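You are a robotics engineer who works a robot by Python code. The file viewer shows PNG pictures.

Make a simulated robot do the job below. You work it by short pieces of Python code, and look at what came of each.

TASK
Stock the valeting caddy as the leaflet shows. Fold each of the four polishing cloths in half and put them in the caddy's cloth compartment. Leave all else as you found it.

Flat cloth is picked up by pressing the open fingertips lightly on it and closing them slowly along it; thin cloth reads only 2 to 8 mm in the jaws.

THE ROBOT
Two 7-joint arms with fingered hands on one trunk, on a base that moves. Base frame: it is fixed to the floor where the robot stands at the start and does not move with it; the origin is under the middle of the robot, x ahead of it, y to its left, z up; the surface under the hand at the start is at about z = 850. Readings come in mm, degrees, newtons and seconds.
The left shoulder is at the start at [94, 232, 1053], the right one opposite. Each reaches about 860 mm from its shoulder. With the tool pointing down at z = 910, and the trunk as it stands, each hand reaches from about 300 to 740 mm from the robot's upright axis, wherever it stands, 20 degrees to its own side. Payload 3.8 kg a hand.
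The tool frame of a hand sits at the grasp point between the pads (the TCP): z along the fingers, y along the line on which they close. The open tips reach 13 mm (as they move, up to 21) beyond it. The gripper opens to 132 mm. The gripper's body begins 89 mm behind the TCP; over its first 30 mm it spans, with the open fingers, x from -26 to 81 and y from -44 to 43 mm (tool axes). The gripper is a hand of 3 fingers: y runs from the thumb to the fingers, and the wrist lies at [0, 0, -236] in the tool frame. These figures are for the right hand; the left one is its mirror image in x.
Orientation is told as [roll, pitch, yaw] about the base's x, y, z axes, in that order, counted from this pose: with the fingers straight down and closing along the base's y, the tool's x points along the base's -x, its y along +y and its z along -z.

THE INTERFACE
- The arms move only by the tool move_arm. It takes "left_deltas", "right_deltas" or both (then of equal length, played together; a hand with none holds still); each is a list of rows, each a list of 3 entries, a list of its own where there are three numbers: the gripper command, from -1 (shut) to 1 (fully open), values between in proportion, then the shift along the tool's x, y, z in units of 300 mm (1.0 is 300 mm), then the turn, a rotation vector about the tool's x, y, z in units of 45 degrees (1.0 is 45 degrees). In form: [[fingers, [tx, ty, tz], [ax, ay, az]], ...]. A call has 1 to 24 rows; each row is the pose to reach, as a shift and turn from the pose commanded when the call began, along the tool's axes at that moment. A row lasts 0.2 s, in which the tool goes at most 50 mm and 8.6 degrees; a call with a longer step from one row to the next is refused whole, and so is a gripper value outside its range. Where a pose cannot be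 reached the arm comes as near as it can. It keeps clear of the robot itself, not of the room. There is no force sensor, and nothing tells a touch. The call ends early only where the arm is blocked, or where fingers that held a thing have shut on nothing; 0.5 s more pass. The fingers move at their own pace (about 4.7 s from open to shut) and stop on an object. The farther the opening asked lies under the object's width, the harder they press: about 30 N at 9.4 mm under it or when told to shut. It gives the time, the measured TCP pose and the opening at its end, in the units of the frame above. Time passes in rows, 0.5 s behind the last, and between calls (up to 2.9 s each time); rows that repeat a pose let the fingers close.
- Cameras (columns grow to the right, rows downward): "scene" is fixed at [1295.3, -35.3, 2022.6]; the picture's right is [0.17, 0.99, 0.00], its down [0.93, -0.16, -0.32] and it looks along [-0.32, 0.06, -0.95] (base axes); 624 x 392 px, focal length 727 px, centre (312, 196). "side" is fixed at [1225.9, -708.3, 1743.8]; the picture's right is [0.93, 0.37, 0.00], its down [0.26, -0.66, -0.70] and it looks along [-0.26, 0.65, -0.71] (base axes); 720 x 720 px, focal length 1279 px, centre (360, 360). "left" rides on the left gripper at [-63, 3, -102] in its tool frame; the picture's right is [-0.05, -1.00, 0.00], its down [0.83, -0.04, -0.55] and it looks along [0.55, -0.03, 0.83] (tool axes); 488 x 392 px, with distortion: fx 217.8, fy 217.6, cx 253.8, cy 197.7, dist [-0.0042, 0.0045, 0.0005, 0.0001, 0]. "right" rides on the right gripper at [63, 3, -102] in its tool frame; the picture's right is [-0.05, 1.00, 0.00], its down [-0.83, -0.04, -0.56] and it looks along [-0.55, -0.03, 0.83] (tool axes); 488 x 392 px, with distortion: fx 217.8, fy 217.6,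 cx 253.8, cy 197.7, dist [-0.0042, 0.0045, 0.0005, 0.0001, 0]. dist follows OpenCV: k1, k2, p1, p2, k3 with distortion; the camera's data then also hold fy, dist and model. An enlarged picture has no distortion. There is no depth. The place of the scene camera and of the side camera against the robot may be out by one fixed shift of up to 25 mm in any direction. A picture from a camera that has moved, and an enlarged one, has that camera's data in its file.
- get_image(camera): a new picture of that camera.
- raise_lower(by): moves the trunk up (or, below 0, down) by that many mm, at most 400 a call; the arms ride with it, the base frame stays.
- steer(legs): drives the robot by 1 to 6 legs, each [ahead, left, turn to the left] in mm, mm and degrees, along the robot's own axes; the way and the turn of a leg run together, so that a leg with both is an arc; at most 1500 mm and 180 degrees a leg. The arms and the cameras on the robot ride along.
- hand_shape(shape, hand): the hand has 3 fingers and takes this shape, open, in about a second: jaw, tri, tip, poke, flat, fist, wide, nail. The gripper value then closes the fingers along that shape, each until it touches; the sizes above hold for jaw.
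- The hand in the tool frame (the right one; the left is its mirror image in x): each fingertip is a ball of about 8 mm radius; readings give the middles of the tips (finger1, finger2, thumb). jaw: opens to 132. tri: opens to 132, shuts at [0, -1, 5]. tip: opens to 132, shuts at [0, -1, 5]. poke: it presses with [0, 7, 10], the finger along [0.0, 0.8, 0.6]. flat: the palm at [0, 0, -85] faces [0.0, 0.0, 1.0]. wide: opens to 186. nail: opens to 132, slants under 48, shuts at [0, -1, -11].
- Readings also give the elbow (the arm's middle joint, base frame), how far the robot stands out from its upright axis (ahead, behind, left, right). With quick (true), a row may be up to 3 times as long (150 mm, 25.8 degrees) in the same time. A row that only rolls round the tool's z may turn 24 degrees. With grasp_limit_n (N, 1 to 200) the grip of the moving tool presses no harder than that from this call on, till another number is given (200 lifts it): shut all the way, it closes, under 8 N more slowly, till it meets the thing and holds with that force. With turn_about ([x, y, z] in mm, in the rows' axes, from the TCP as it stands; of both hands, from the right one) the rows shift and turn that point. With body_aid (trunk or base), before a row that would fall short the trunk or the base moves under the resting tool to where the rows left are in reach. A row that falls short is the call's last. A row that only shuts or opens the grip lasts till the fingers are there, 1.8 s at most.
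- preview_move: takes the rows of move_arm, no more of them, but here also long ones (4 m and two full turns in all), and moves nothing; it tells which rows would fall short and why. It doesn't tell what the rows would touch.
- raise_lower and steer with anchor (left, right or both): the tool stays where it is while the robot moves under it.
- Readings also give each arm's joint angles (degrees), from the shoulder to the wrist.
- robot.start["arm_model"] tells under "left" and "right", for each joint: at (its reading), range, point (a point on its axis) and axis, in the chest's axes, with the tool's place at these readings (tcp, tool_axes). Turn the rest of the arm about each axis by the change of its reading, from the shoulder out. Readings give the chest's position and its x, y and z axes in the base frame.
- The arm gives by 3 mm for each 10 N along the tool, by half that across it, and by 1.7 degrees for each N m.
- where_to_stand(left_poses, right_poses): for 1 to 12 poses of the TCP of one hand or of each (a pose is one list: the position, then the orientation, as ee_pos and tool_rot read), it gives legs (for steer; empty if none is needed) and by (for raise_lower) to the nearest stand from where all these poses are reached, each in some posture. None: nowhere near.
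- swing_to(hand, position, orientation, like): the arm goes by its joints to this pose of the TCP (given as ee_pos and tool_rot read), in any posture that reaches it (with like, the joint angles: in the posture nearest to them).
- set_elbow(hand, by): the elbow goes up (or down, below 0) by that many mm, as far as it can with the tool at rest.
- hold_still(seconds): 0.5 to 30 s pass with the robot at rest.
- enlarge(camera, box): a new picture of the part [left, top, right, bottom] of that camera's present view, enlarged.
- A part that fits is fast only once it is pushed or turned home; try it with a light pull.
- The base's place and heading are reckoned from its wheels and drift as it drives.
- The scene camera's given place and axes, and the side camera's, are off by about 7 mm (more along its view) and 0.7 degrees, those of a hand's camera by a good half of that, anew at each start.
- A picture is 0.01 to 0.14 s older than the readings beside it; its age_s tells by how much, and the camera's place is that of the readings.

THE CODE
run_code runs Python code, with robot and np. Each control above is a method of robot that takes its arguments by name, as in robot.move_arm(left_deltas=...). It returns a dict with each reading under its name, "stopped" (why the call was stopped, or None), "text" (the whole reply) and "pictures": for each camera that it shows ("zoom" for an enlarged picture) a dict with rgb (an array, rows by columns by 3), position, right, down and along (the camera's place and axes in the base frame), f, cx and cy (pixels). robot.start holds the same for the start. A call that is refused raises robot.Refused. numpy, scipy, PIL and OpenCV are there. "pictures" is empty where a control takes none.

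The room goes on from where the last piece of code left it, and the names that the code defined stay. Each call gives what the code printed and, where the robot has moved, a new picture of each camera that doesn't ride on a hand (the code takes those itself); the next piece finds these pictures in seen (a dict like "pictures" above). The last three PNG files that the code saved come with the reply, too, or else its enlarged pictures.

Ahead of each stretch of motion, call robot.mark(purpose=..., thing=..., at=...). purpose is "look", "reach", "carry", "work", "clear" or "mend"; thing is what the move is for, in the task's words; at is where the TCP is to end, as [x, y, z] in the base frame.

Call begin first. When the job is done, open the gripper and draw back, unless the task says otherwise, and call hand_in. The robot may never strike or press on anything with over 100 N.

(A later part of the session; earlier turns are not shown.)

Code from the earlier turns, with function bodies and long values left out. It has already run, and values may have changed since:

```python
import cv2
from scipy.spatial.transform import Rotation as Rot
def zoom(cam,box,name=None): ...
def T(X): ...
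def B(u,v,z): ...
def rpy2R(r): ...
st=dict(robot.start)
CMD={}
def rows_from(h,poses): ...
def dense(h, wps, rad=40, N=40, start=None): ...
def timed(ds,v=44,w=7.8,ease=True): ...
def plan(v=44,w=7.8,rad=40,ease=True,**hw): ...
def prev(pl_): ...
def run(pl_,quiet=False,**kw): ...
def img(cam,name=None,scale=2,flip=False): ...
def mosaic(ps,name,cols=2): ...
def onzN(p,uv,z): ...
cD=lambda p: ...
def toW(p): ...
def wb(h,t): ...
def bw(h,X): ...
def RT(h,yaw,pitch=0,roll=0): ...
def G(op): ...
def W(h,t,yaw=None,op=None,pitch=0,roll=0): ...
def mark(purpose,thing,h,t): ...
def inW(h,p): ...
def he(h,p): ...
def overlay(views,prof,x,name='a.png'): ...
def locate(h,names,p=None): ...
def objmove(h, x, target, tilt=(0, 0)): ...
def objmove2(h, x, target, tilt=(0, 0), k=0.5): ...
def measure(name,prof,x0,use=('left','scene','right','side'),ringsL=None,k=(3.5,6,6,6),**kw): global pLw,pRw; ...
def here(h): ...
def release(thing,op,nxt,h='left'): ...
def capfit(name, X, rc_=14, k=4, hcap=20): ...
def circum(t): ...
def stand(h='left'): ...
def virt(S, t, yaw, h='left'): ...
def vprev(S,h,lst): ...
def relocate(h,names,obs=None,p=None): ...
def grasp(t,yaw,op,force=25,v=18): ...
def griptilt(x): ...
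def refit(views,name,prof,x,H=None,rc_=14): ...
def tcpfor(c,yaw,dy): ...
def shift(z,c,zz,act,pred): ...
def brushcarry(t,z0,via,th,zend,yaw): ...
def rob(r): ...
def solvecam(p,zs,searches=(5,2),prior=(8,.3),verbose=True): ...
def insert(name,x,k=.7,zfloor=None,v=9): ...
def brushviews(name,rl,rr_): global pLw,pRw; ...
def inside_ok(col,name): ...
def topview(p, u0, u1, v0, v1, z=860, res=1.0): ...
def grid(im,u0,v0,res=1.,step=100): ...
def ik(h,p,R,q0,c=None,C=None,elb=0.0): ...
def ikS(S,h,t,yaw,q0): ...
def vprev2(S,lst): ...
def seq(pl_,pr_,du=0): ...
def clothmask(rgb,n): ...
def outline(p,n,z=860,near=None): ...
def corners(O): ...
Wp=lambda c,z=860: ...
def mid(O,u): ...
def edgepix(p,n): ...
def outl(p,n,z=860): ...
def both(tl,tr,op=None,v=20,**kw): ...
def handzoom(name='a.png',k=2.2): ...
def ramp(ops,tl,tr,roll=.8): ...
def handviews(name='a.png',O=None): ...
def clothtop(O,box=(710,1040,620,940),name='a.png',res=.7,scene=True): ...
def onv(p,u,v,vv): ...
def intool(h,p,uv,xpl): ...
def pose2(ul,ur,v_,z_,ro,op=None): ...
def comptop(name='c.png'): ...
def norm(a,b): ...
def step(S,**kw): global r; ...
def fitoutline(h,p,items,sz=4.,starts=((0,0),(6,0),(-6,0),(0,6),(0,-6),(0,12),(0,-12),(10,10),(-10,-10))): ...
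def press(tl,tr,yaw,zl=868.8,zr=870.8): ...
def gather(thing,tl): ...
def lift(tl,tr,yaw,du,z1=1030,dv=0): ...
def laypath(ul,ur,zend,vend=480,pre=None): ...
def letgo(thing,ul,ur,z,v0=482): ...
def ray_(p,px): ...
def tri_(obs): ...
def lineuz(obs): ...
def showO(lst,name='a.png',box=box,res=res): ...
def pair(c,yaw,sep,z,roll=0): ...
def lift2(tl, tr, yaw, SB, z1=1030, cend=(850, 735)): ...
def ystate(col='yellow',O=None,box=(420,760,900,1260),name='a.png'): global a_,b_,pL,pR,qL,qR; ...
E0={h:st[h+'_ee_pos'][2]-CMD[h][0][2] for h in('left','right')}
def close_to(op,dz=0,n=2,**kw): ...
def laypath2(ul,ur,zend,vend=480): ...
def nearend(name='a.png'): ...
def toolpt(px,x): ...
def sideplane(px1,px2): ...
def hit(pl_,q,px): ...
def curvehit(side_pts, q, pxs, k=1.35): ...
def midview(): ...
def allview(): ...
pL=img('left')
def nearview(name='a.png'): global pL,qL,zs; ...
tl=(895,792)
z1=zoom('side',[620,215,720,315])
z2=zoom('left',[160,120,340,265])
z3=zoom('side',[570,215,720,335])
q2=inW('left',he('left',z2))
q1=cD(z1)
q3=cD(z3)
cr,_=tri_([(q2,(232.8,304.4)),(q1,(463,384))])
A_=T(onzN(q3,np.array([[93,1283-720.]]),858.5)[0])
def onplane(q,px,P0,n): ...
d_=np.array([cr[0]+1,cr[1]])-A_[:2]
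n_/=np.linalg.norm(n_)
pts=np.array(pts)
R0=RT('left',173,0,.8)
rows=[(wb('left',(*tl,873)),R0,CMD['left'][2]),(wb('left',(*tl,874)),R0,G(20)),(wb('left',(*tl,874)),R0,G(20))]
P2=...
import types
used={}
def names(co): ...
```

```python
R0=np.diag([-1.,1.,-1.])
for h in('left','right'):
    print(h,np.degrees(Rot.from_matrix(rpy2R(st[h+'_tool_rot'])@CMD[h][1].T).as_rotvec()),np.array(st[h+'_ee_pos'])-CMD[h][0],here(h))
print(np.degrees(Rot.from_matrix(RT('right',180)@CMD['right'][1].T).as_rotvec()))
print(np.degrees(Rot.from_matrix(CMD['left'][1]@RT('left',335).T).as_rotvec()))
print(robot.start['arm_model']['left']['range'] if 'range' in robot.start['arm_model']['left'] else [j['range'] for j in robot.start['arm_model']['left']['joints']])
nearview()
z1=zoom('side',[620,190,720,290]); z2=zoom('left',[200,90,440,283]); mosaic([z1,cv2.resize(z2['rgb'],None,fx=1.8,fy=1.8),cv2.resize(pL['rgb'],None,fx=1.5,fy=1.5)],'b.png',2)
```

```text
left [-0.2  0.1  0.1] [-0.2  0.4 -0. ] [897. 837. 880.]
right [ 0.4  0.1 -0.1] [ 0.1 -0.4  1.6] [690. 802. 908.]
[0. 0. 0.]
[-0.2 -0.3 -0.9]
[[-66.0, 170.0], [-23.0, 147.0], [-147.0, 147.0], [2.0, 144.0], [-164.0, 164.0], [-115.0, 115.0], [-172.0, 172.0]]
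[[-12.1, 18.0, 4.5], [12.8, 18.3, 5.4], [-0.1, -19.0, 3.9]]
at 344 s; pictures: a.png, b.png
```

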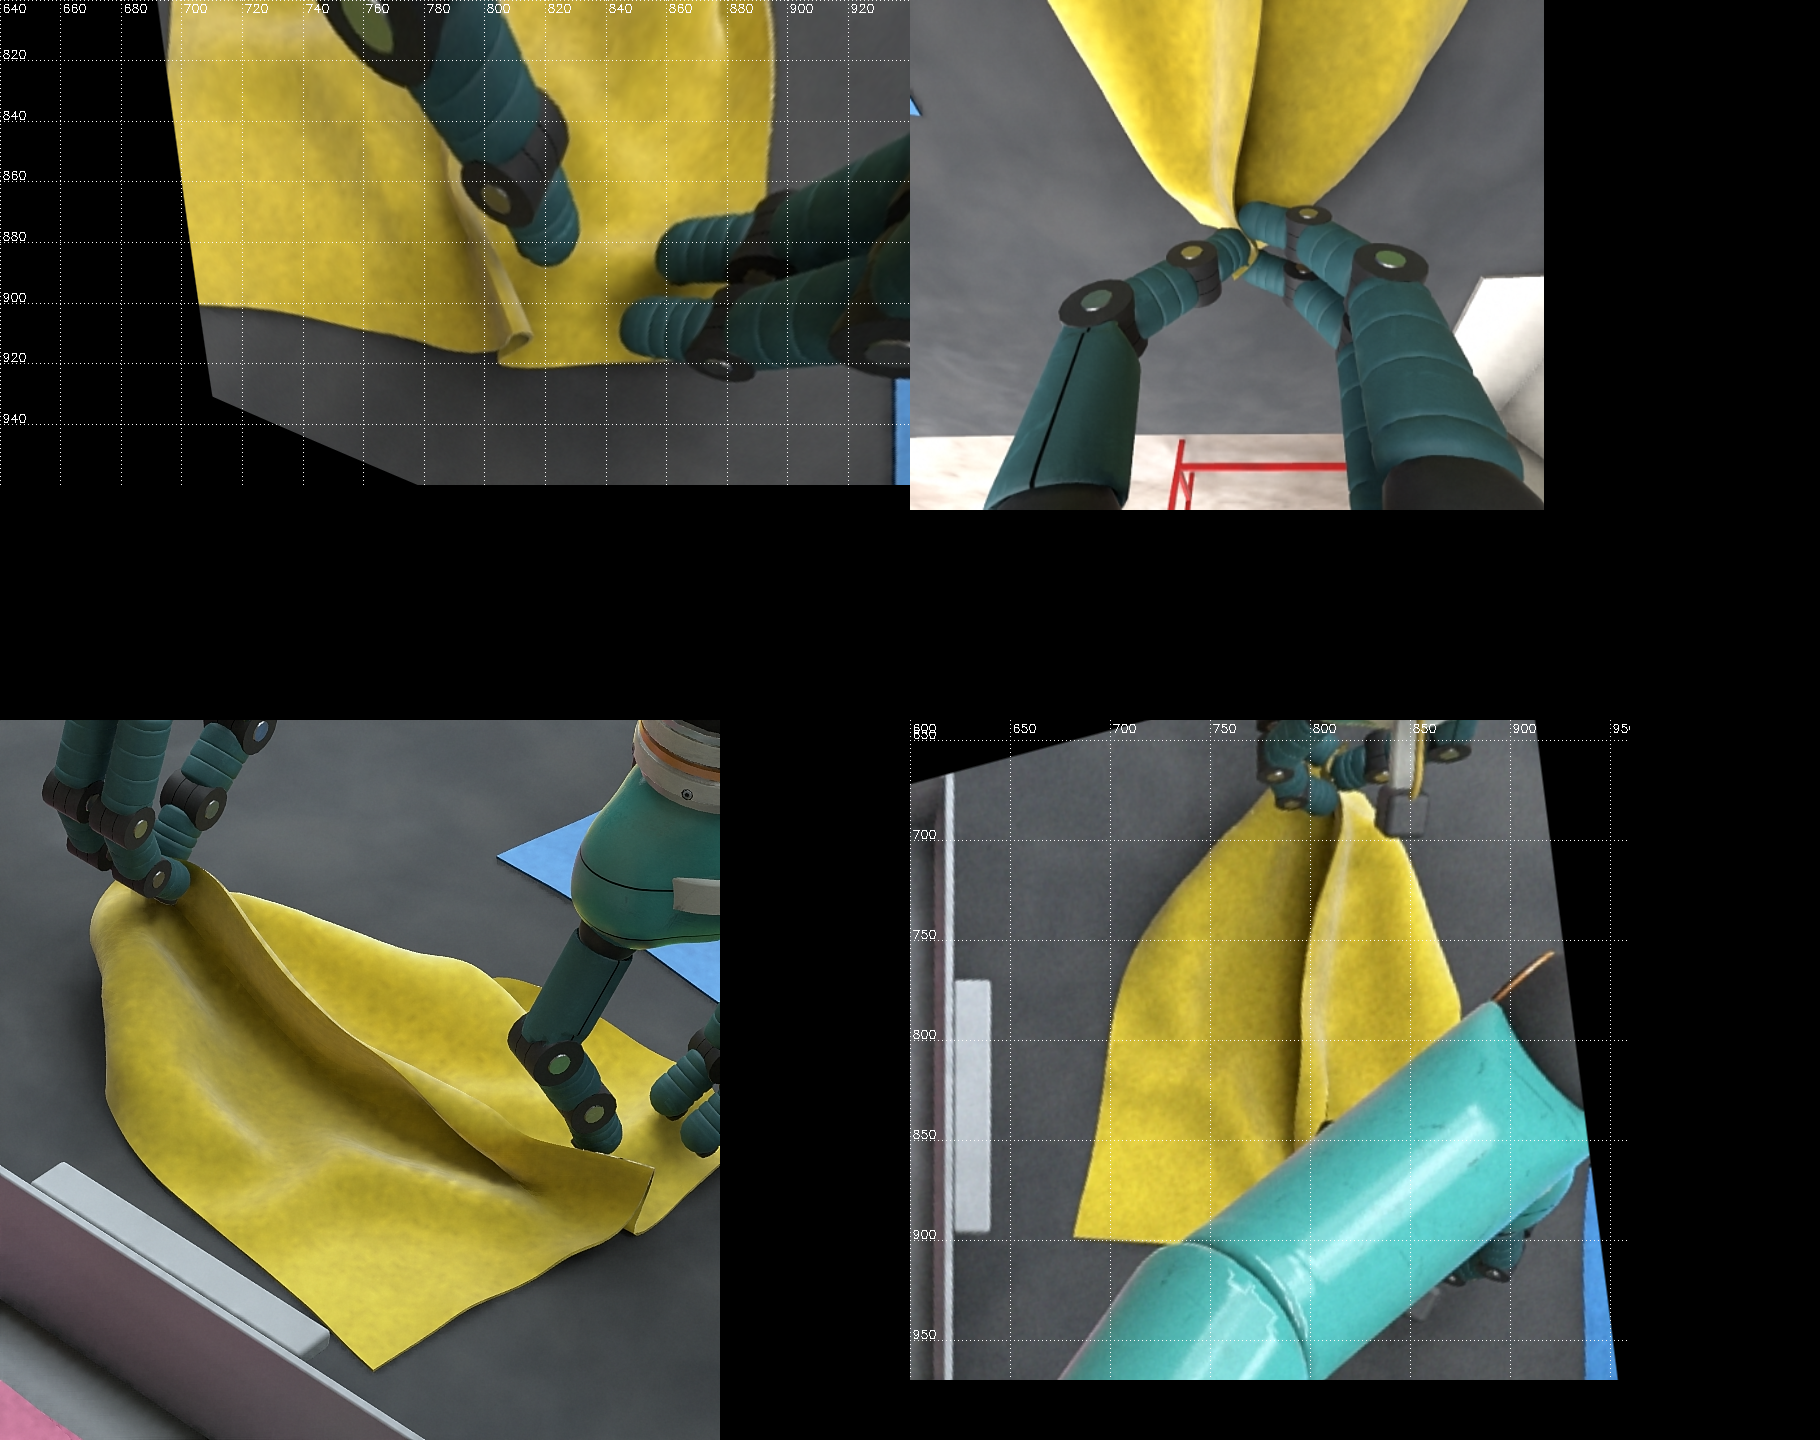

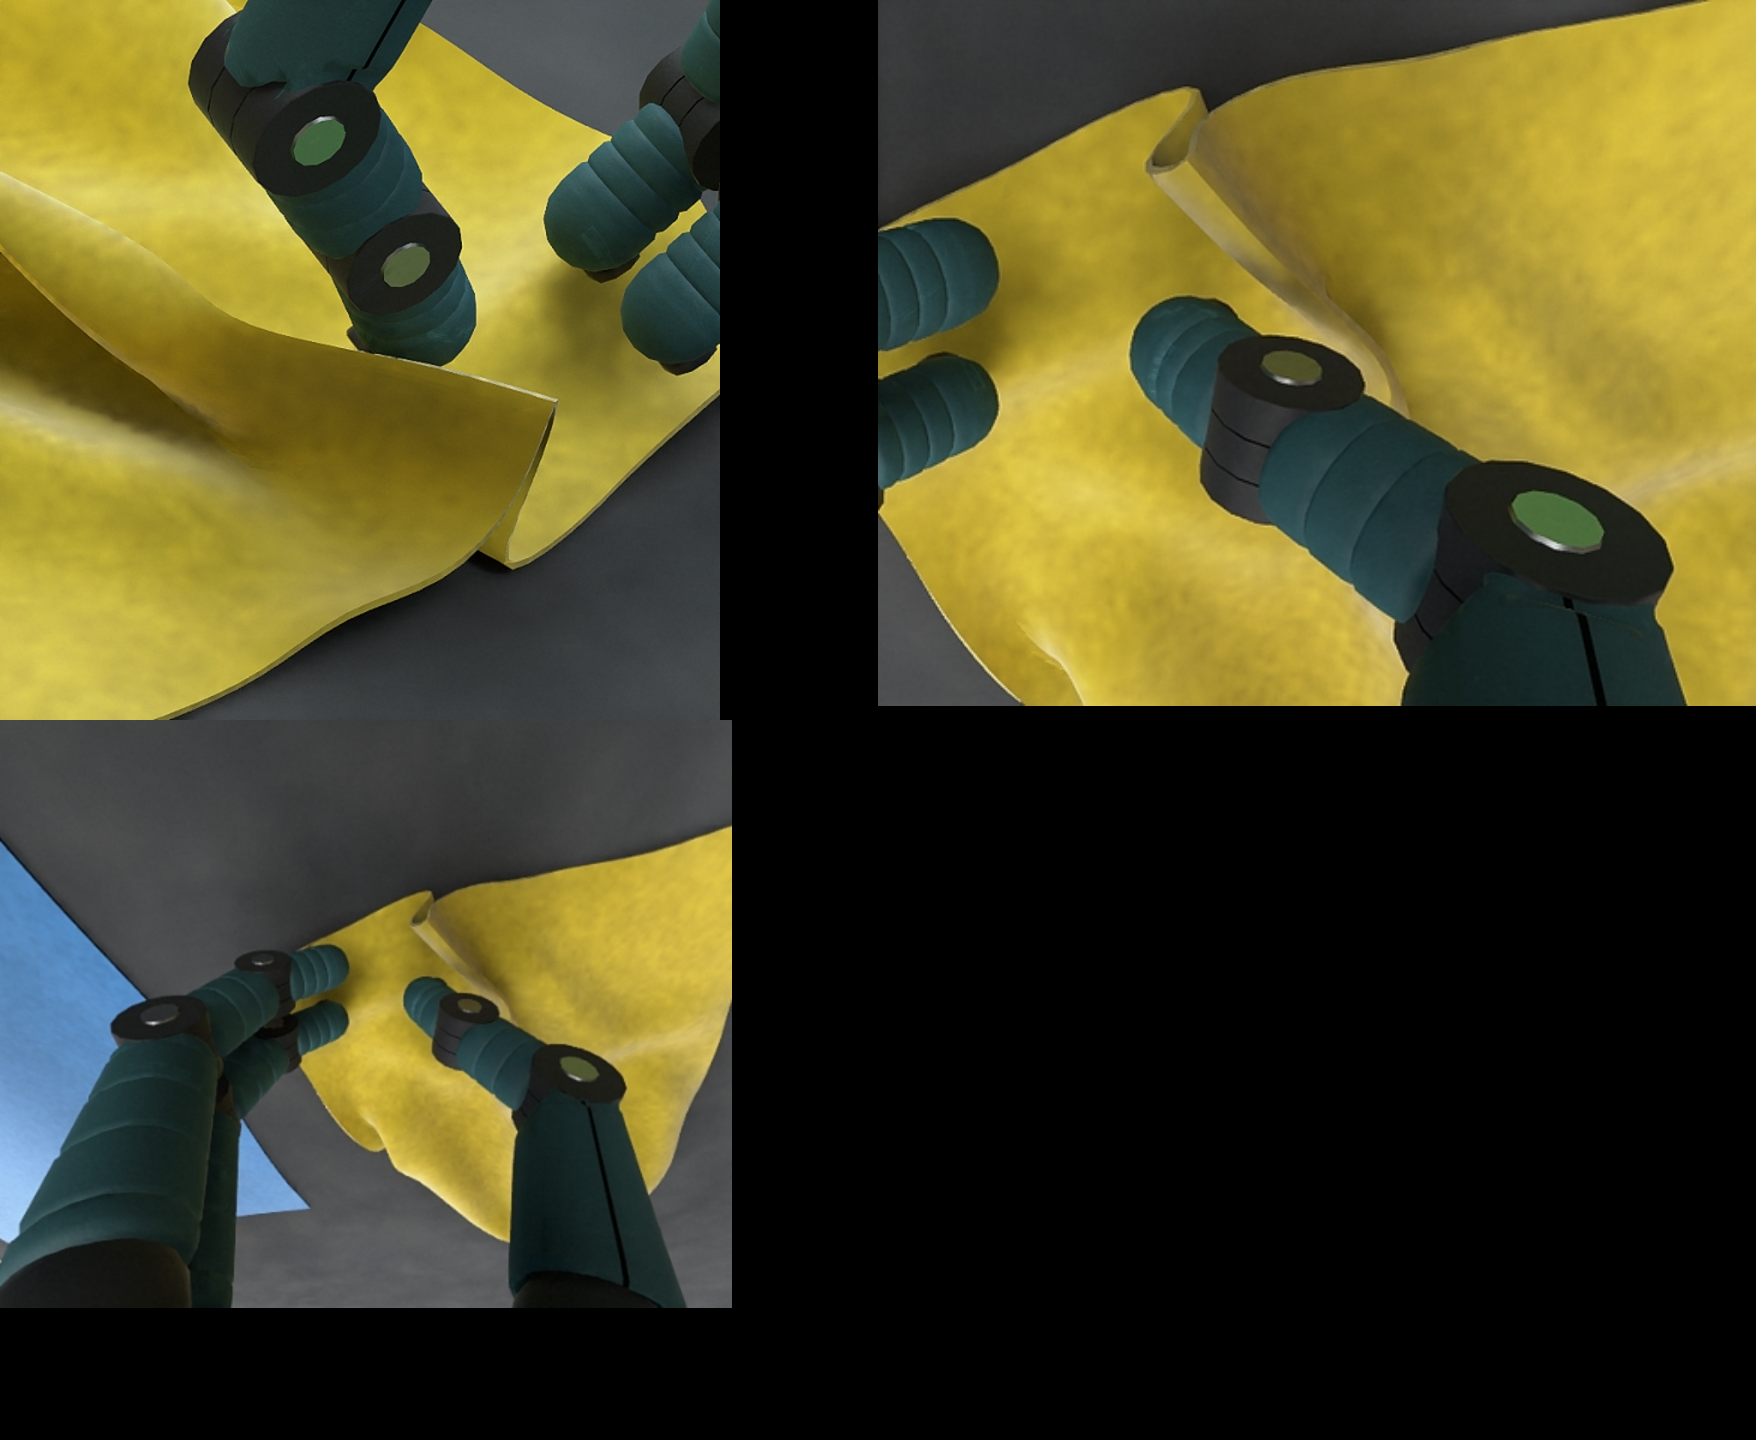

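```python
mark('reach','yellow polishing cloth','left',(892,790,866))
P=plan(left=[W('left',(897,837,902),338,26,0,.4),W('left',(893,797,903),356,44,0,.8)],v=14,rad=14)
rr=prev(P)
# can this turned hand also lay the cloth into the compartment?
test=[W('left',(950,735,1030),360),W('left',(956,615,988),360),W('left',(956,480,896),360,None,0,-12)]
test=[(a,b,-1.) for a,b,c in test]
print(robot.preview_move(left_deltas=rows_from('left',test))['text'])
if 'every row' in rr['text']:
    r=run(P); nearview()
```

```text
6 rows; every row is in reach
left fingertips at the last pose, as now bent (base frame): [[1115.0, 365.0, 899.0], [1094.0, 375.0, 899.0], [1089.0, 336.0, 900.0]]
every row is in reach
left fingertips at the last pose, as now bent (base frame): [[1059.0, 46.0, 888.0], [1037.0, 55.0, 888.0], [1035.0, 17.0, 897.0]]
left err [ 0.3  0.2 -0.6] [ 0.  -0.1  0.1]
t 345.5 stopped None base [1501.9, 343.4, -154.2] chest [1458.9, 322.7, 1036.3] trunk [-336.0, 145.0]
  left [1097.2, 353.5, 903.3] [0.9, -0.1, -24.8] open 43.1 q [154.8, 15.1, -96.4, 83.2, -53.0, 72.1, 130.2] elb [1237.8, 98.2, 1212.0]
  right [911.3, 431.5, 900.4] [-0.3, -0.2, 158.8] open 4.7 q [127.2, 92.6, -88.6, 105.7, 106.0, -89.1, -3.1] elb [1059.9, 690.0, 1135.2]
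[[-12.5, 30.0, 6.2], [12.4, 29.9, 5.2], [0.1, -31.1, 4.0]]
at 345 s; pictures: scene, side, a.png
```

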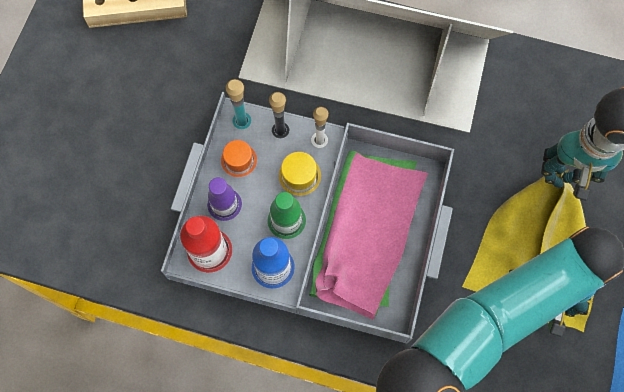

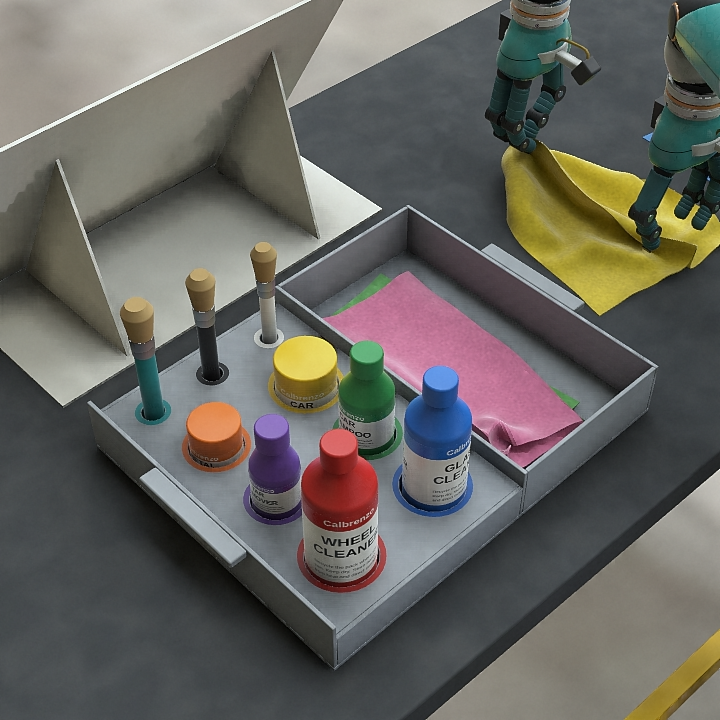

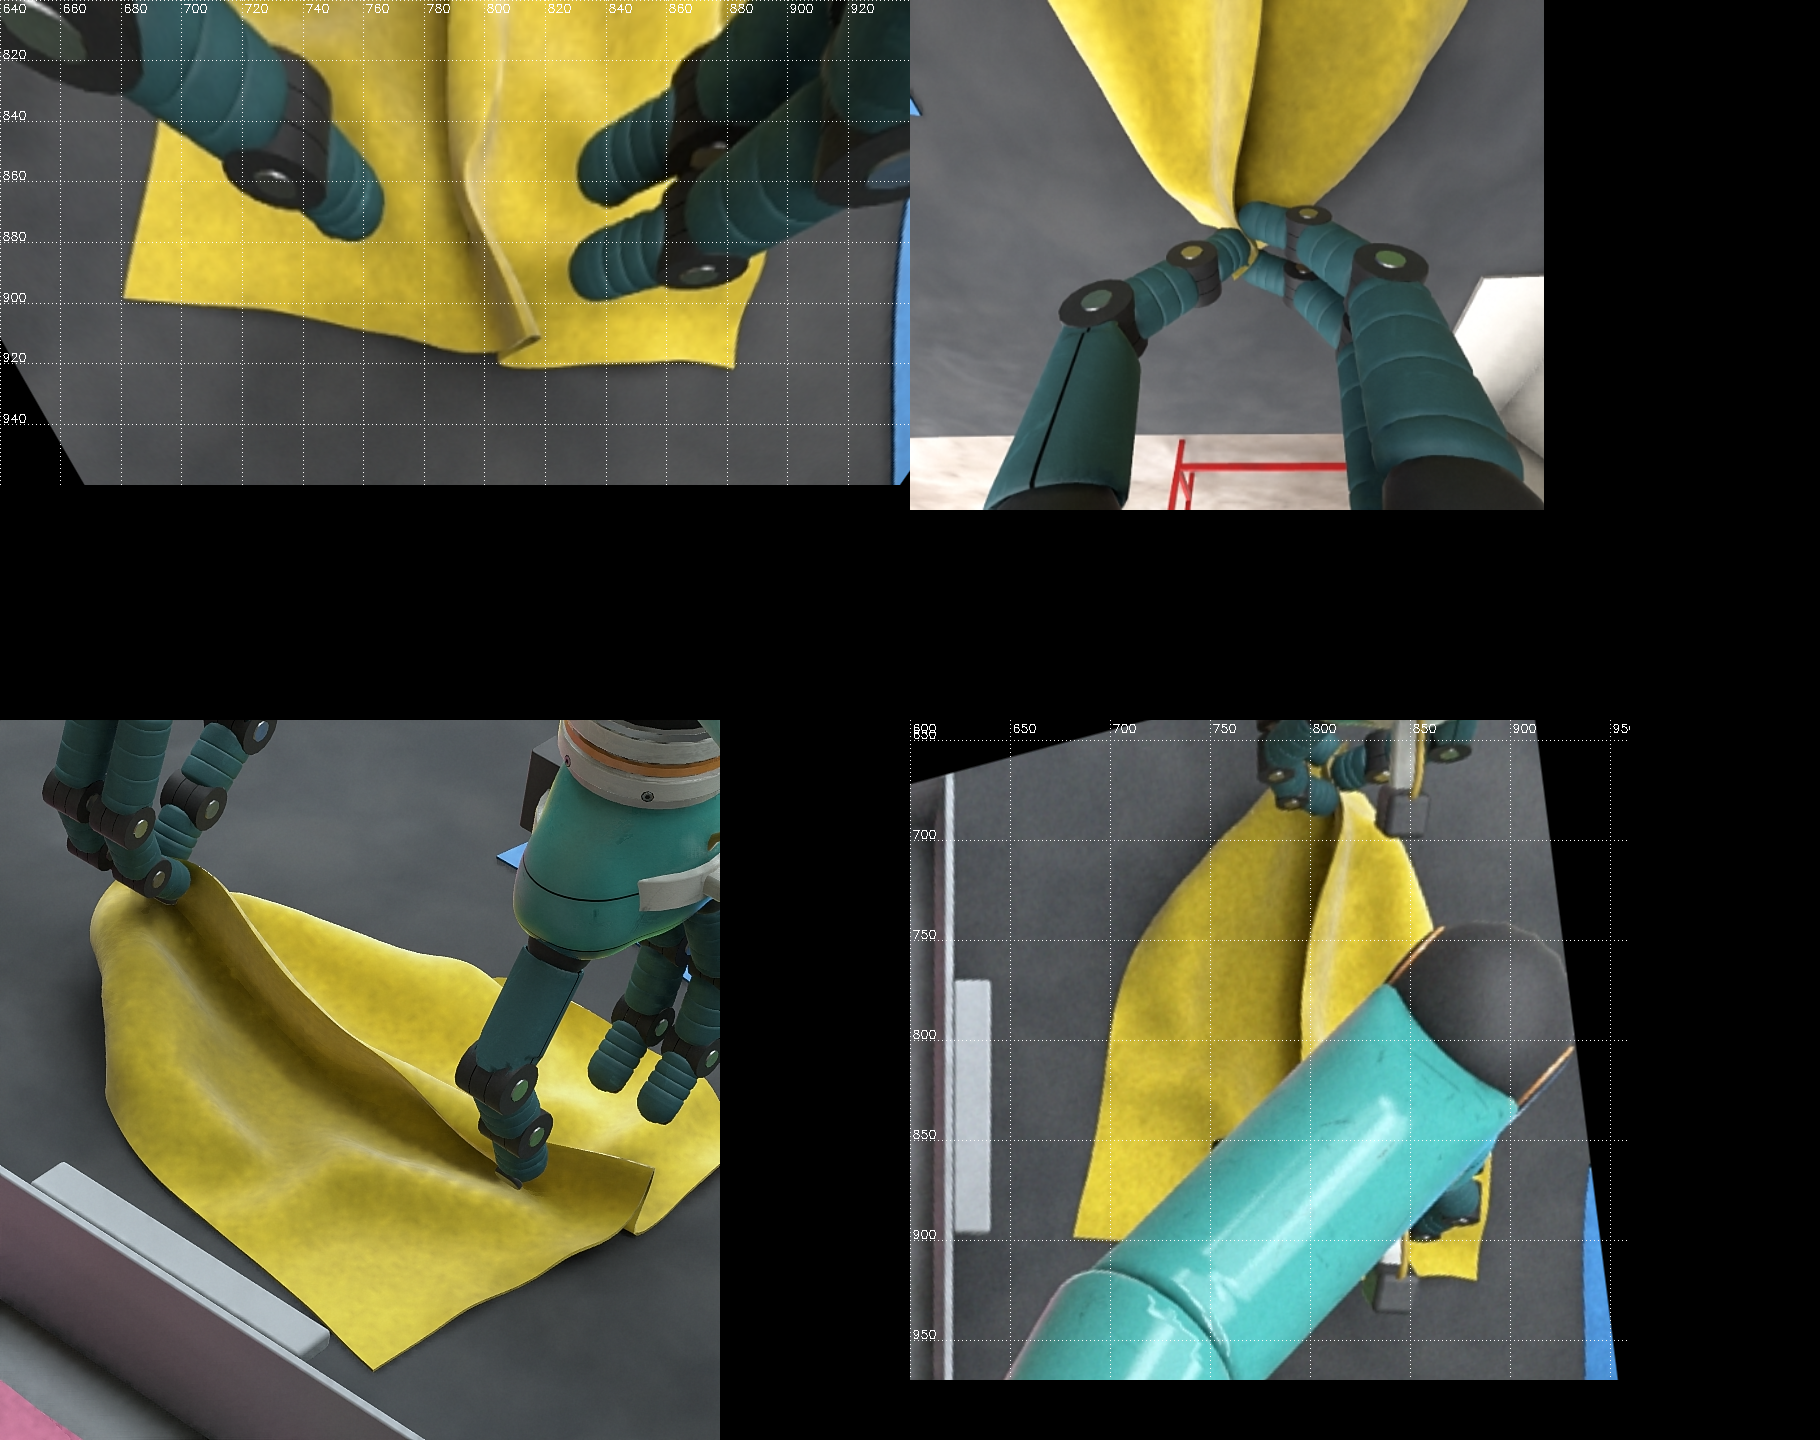

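```python
tl=(890,783.5)
mark('reach','yellow polishing cloth','left',(*tl,866))
P1=plan(left=[W('left',(890.5,788,890),350,52,0,.8),W('left',(890.5,787.5,875),350,52,0,.8)],v=9,ease=False,rad=5)
last=[W('left',(890,784.5,872.5),350,44,0,.8),W('left',(*tl,870),350,44,0,.8),W('left',(*tl,866.3),350,44,0,.8)]
r=run({'left':P1['left']+last}); print('give',round(st['left_ee_pos'][2]-CMD['left'][0][2]-E0['left'],1)); nearview()
```

```text
left err [-0.1  0.   1.4] [-0.1 -0.1  0.1]
t 347.3 stopped None base [1501.9, 343.4, -154.2] chest [1459.1, 322.8, 1036.3] trunk [-336.0, 145.0]
  left [1089.2, 341.8, 868.6] [0.8, -0.1, -30.8] open 44.3 q [150.9, 14.9, -98.2, 84.3, -56.8, 69.6, 124.5] elb [1228.2, 90.0, 1192.1]
  right [911.4, 431.5, 900.5] [-0.3, -0.2, 158.8] open 4.7 q [127.2, 92.6, -88.6, 105.7, 105.9, -89.1, -3.1] elb [1059.9, 690.0, 1135.2]
give 1.5
[[-12.9, 30.7, 4.8], [12.0, 28.9, 5.4], [0.1, -31.1, 4.0]]
at 347 s; pictures: scene, side, a.png
```

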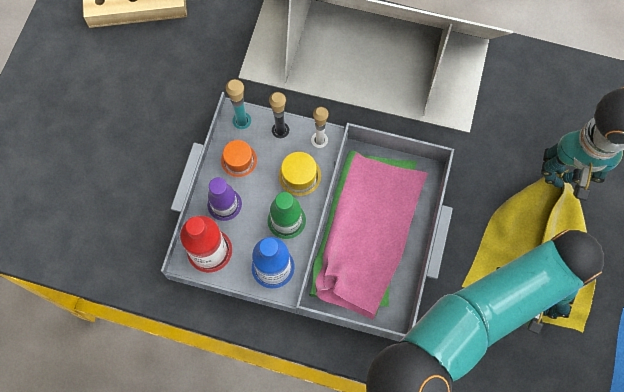

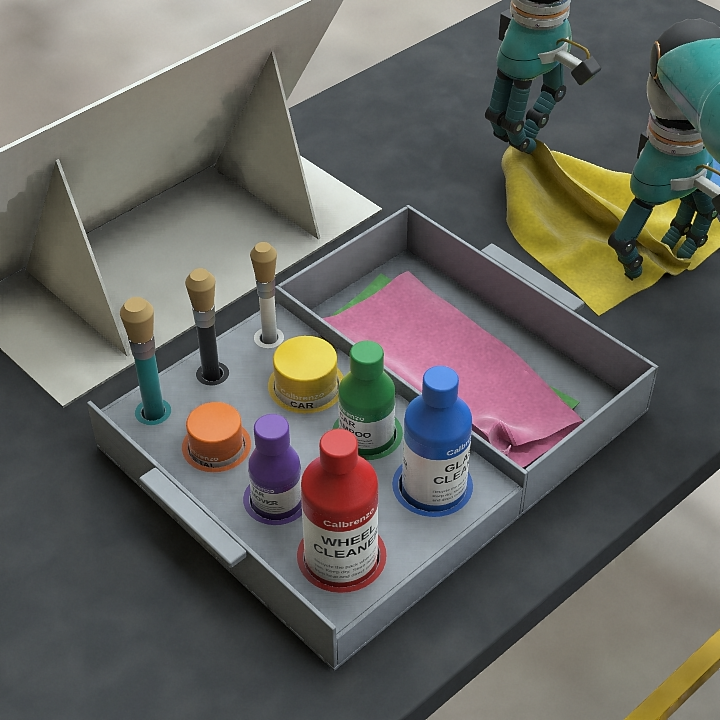

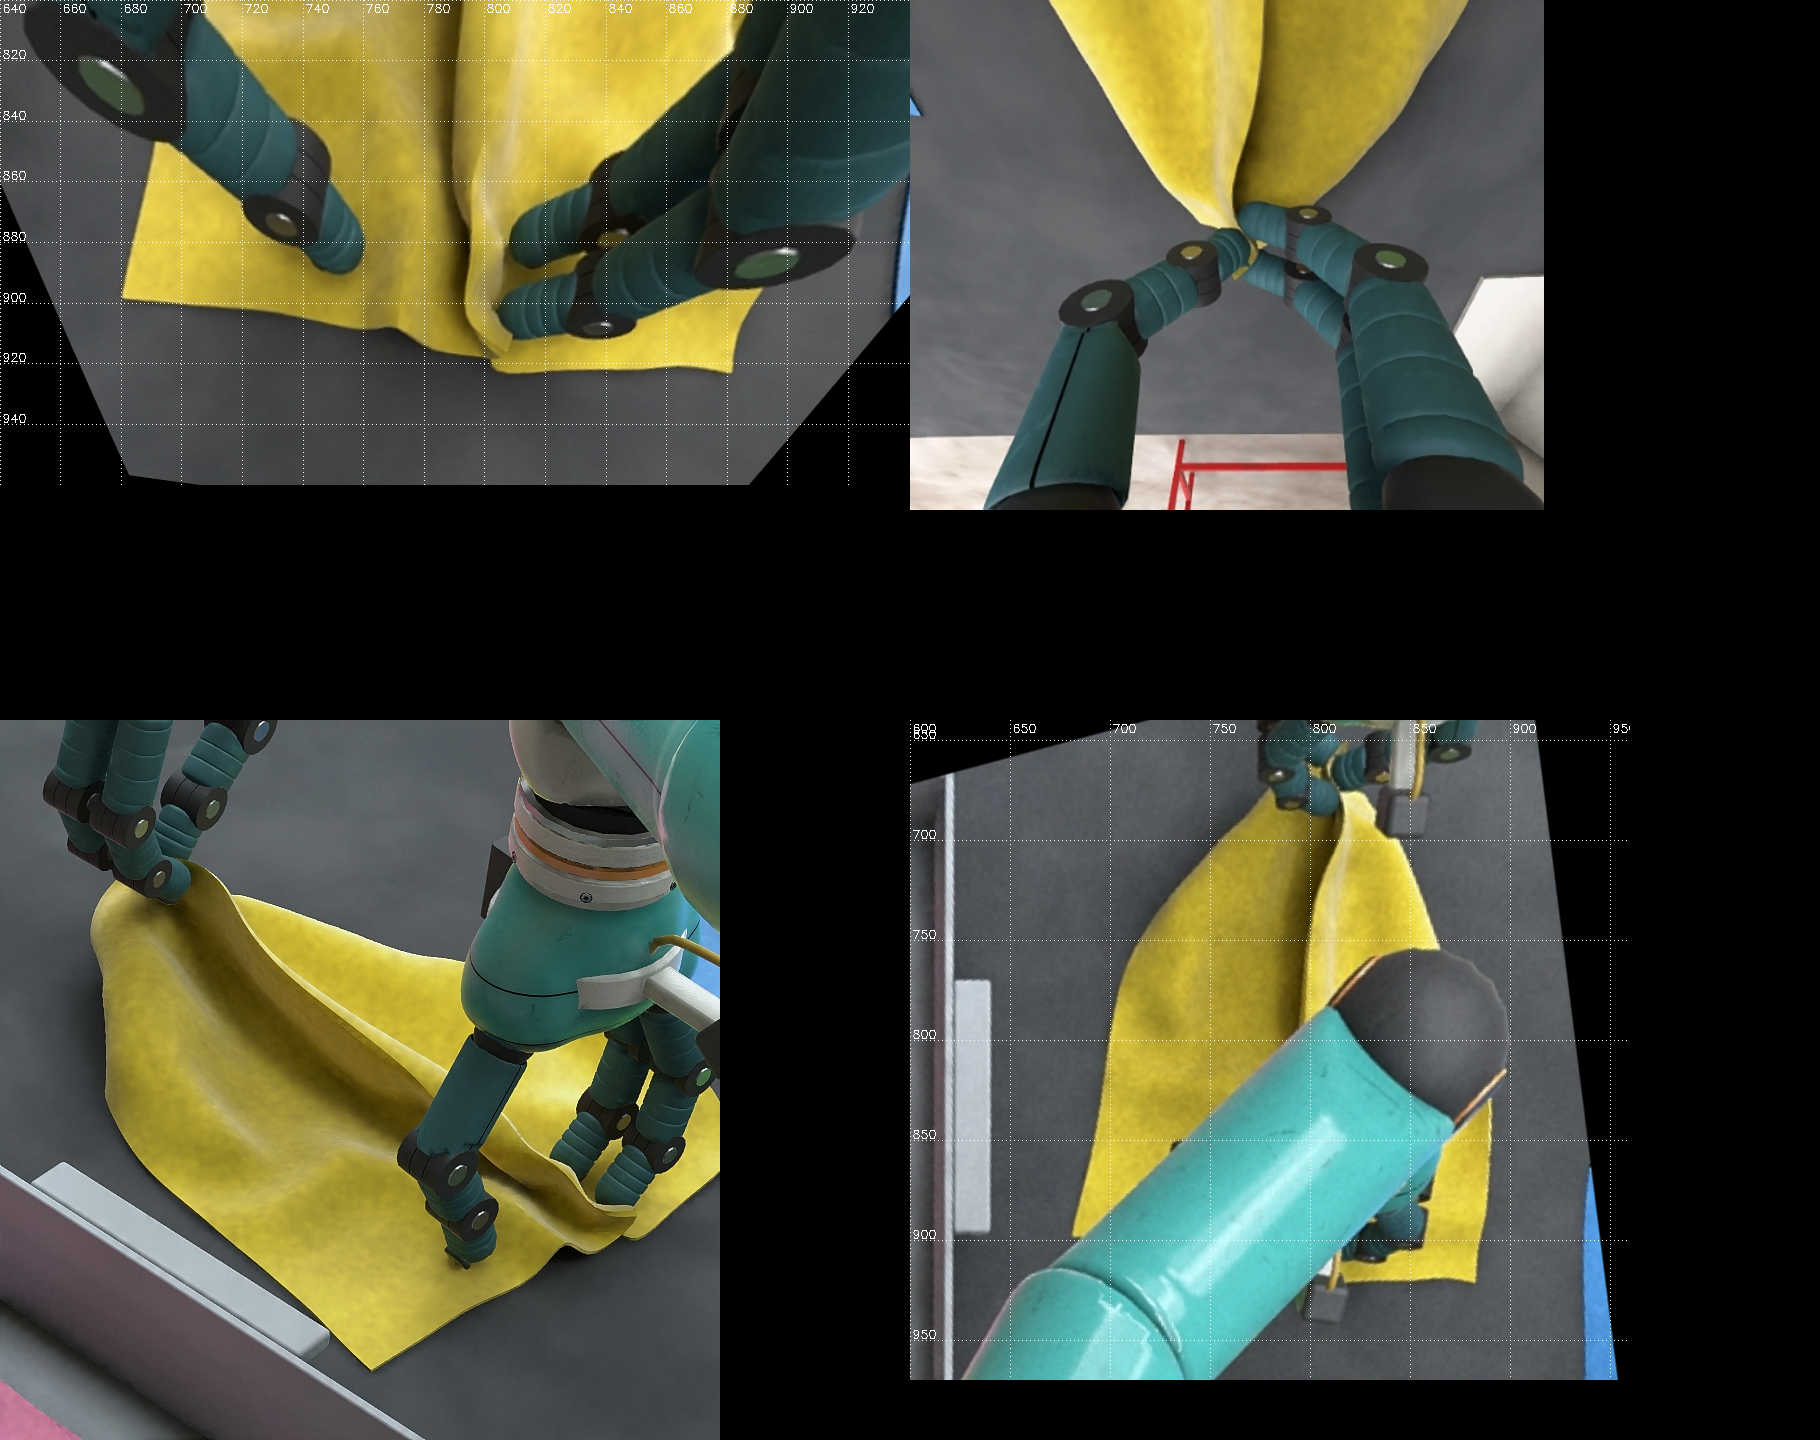

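```python
robot.mark(purpose='work',thing='fold the yellow polishing cloth',at=wb('left',(891,791,866)).round(1).tolist())
ops=[(44,.9),(40,1.),(36,1.1),(32,1.2),(28,1.3),(24,1.4),(20,1.5),(16,1.6),(12,1.8),(0,2.),(0,2.)]
Rg=RT('left',350,0,1.3)
rws=[(wb('left',(tl[0]+min(i,8)*.17,tl[1]+min(i,8)*1.0,866.3-dz)),Rg,G(o)) for i,(o,dz) in enumerate(ops)]
r=run({'left':rws},grasp_limit_n=20); nearview()
```

```text
left err [-0.2 -0.2  1.6] [0.1 0.2 0.1]
t 350.1 stopped None base [1501.9, 343.4, -154.2] chest [1459.1, 322.6, 1036.3] trunk [-336.0, 145.0]
  left [1093.2, 348.6, 866.8] [1.3, 0.2, -30.8] open 10.5 q [151.0, 14.4, -97.9, 84.7, -56.8, 68.8, 125.4] elb [1227.0, 93.1, 1190.9]
  right [911.4, 431.3, 900.5] [-0.3, -0.2, 158.8] open 4.7 q [127.2, 92.6, -88.6, 105.7, 105.9, -89.1, -3.1] elb [1059.9, 690.0, 1135.2]
[[-11.5, 8.7, 2.6], [12.2, 9.9, 4.5], [0.4, -8.3, 1.1]]
at 350 s; pictures: scene, side, a.png
```

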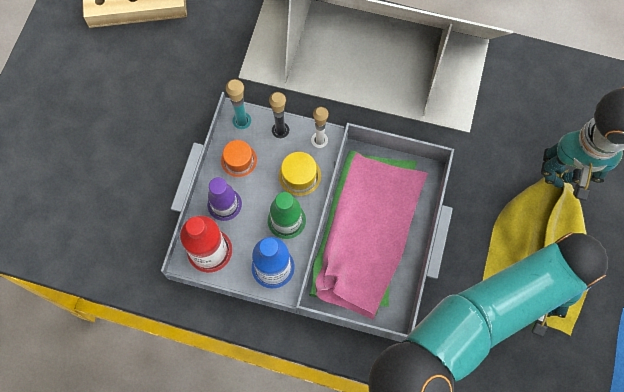

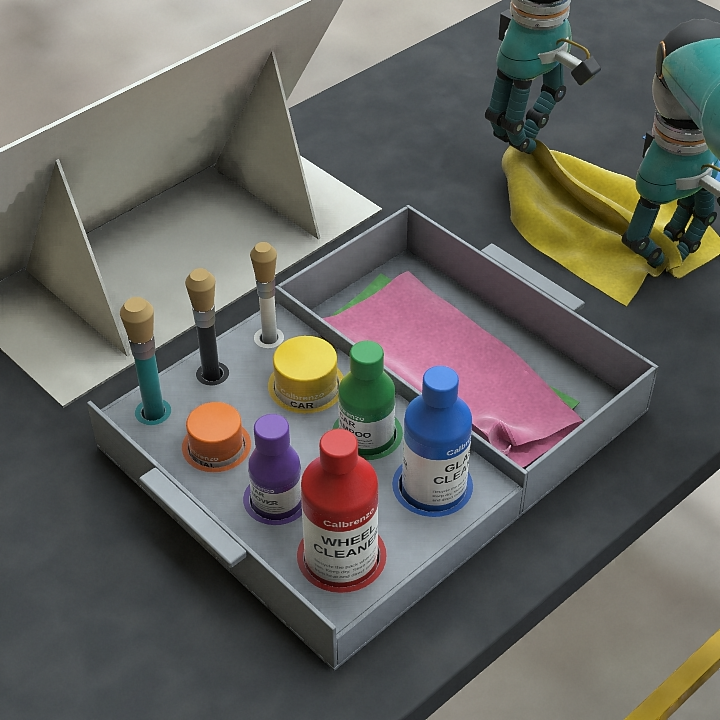

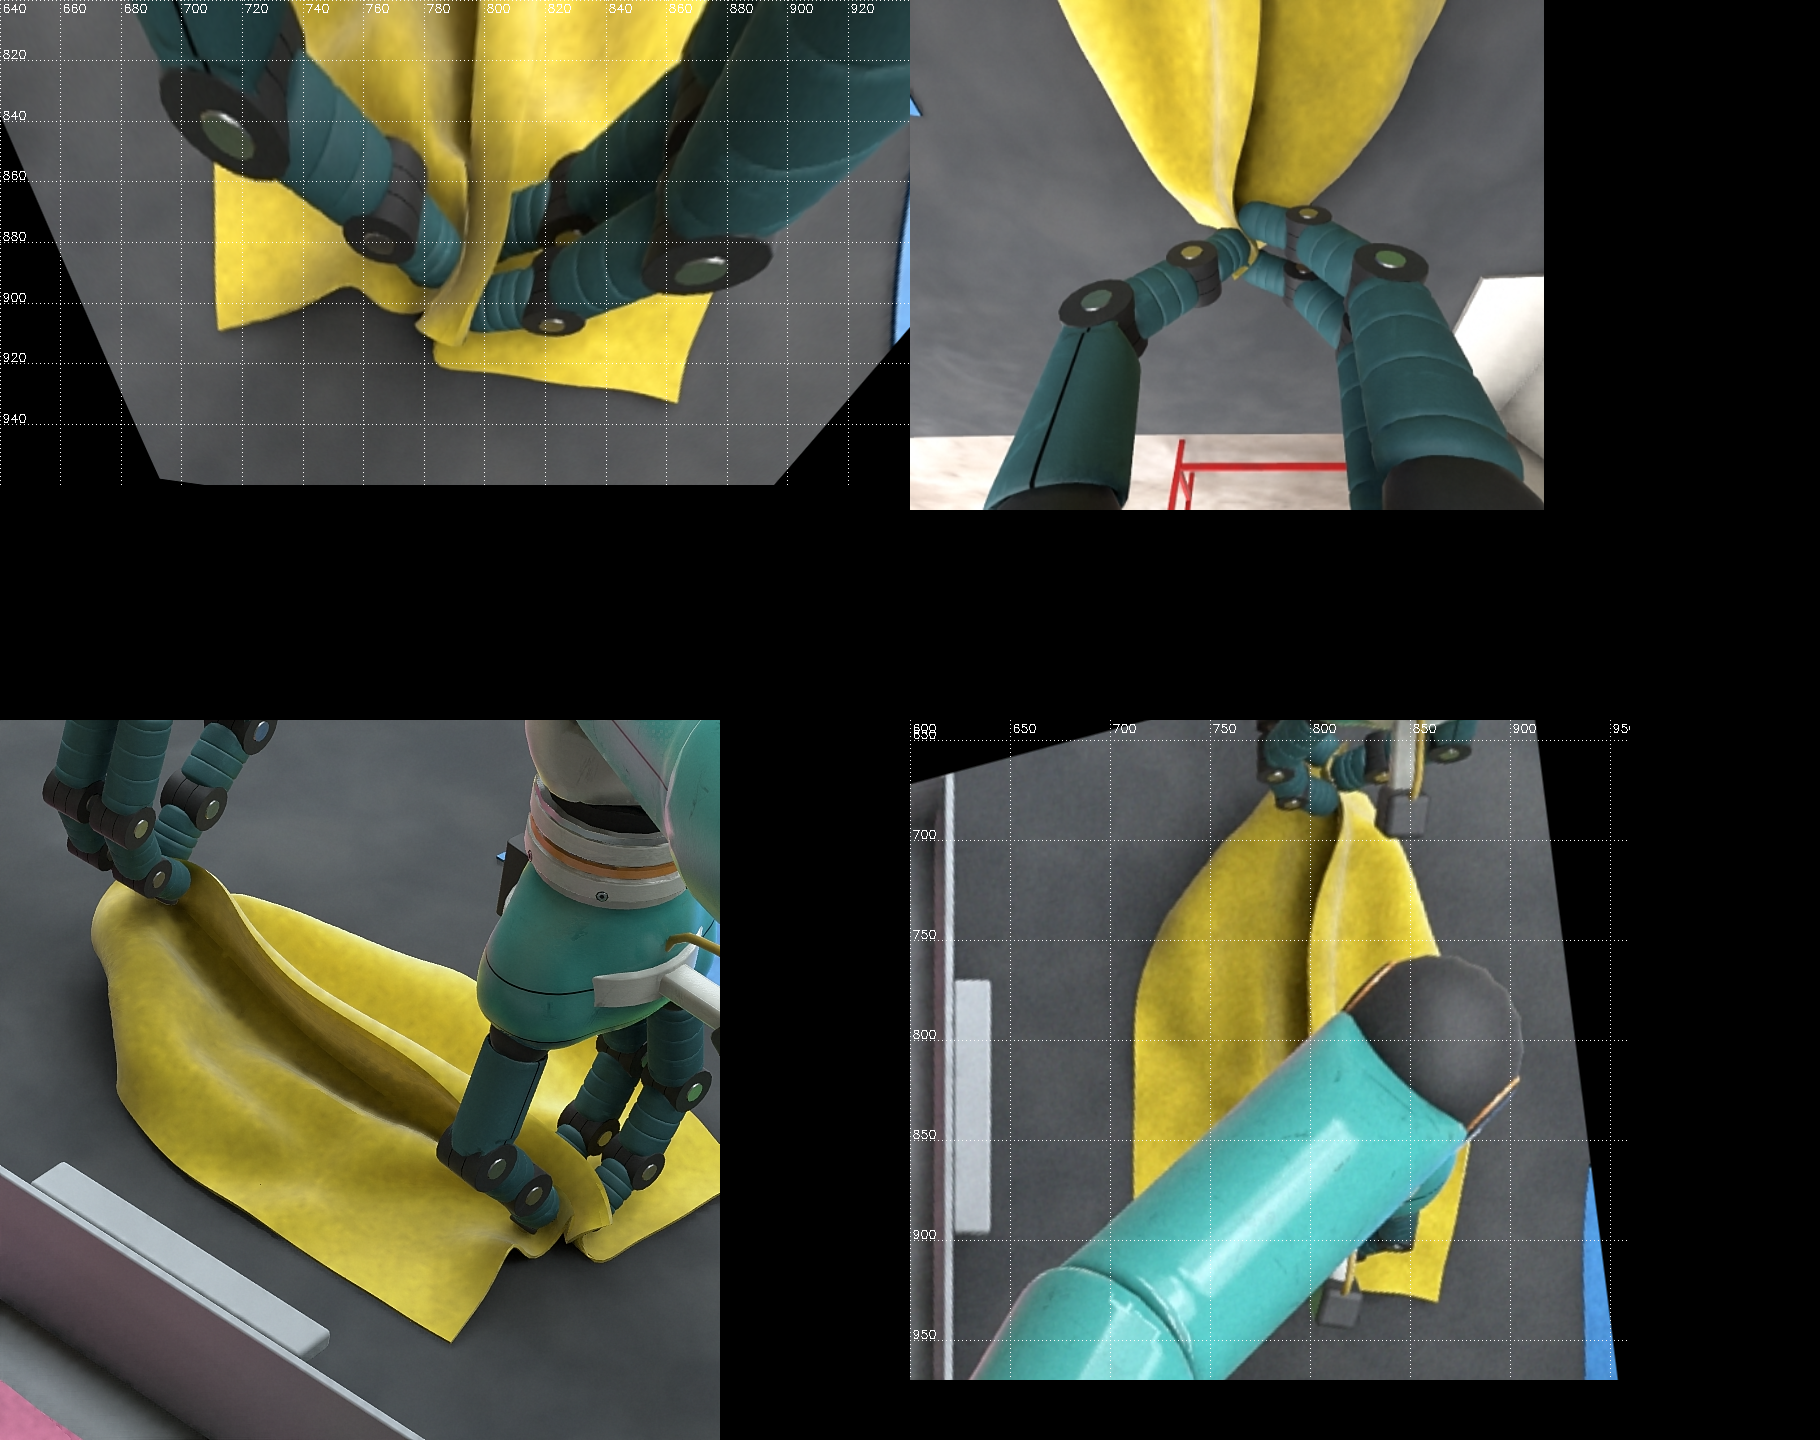

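```python
z1=zoom('side',[615,215,715,315]); z2=zoom('left',[160,70,360,230]); mosaic([z1,cv2.resize(z2['rgb'],None,fx=1.8,fy=1.8)],'b.png',2)
```

```text
at 350 s; pictures: b.png
```

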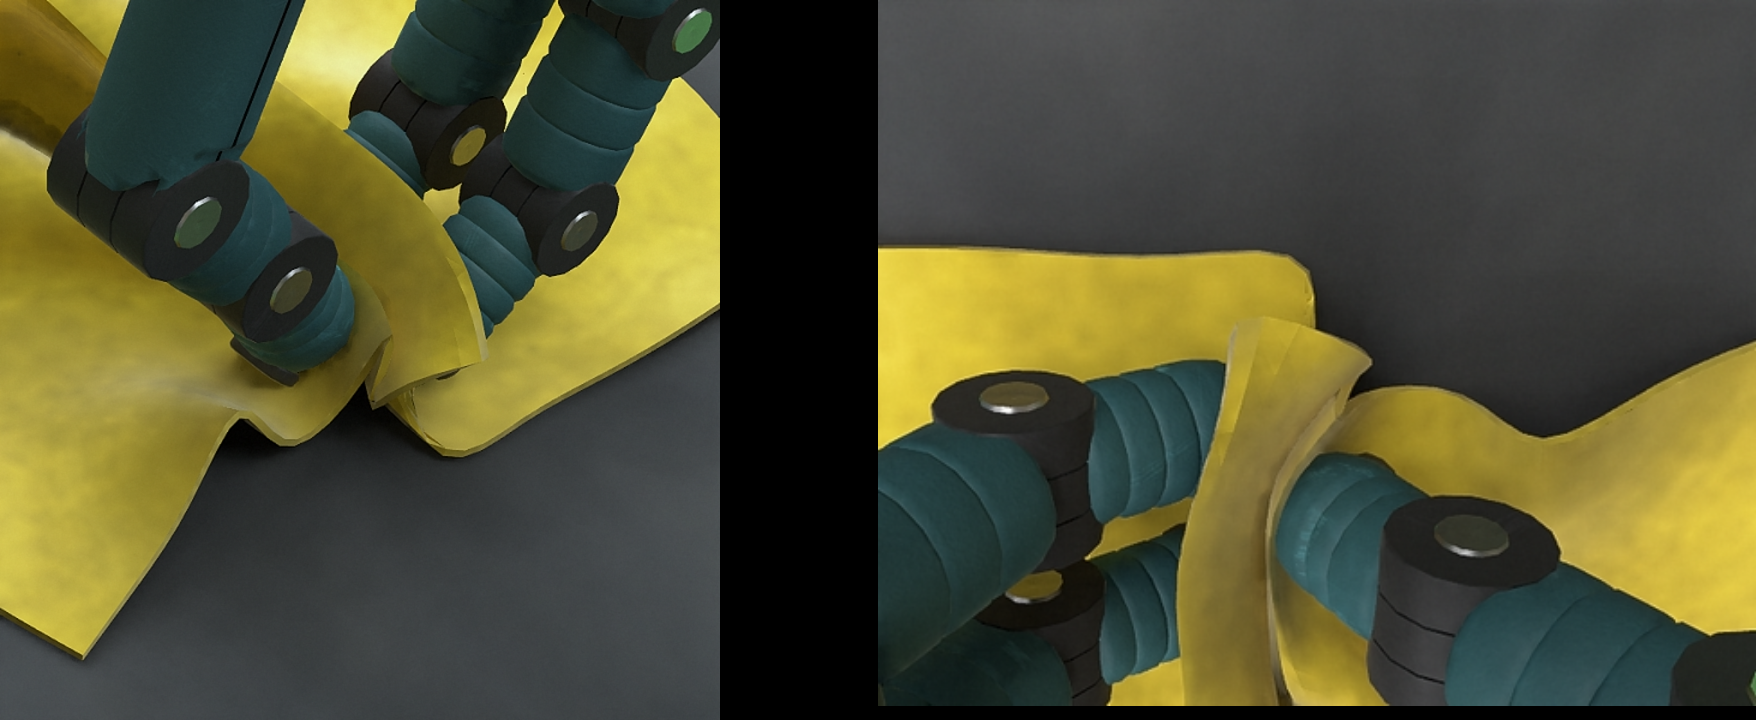

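```python
mark('carry','yellow polishing cloth','left',(950,735,1012))
P1=plan(left=[W('left',(893,792,888),352,None,0,.5)],right=[W('right',(689,801,915),180)],v=8,ease=False)
ds=[dense('left',[W('left',(905,785,960),358),W('left',(950,735,1012),360)],30,start=P1['left'][-1]),dense('right',[W('right',(698,789,980),180),W('right',(742,735,1030),180)],30,start=P1['right'][-1])]
P2=timed(ds,v=20); P={h:P1[h]+p_ for h,p_ in zip(('left','right'),P2)}
print([round(np.linalg.norm(bw('left',a[0])-bw('right',b[0]))) for a,b in zip(P['left'],P['right'])])
rr=prev(P)
if 'every row' in rr['text']:
    r=run(P)
    mosaic([zoom('side',[430,30,720,340])['rgb'],zoom('scene',[440,150,624,392])['rgb'],cv2.resize(img('left')['rgb'],None,fx=1.5,fy=1.5),cv2.resize(img('right')['rgb'],None,fx=1.5,fy=1.5)],'a.png',2); print(st['left_fingertips'],st['right_fingertips'])
```

```text
[206, 206, 206, 206, 207, 207, 208, 208, 208, 209, 209, 209]
12 rows; every row is in reach
left fingertips at the last pose, as now bent (base frame): [[1142.0, 279.0, 1010.0], [1120.0, 289.0, 1009.0], [1125.0, 268.0, 1012.0]]
right fingertips at the last pose, as now bent (base frame): [[944.0, 339.0, 1018.0], [922.0, 347.0, 1019.0], [937.0, 353.0, 1021.0]]
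left err [ 0.5  0.4 -0.1] [-0.3 -0.2 -0.3]
right err [ 0.3 -0.9  1.2] [ 0.4  0.1 -0.2]
t 353.1 stopped None base [1501.9, 343.4, -154.2] chest [1459.0, 322.7, 1036.7] trunk [-336.0, 145.0]
  left [1128.5, 275.4, 1012.8] [-0.2, -0.3, -21.2] open 10.5 q [154.6, 31.8, -82.8, 91.7, -54.6, 88.7, 135.2] elb [1269.0, 13.0, 1241.0]
  right [935.9, 349.5, 1022.0] [-0.3, -0.2, 158.7] open 4.7 q [140.2, 78.7, -83.2, 94.7, 113.8, -103.5, 5.7] elb [1038.7, 617.0, 1178.0]
[[-11.5, 8.7, 2.6], [12.2, 9.9, 4.5], [0.4, -8.3, 1.1]] [[11.9, 6.5, 4.8], [-12.4, 7.3, 2.5], [0.3, -3.5, 1.2]]
at 354 s; pictures: scene, side, a.png
```

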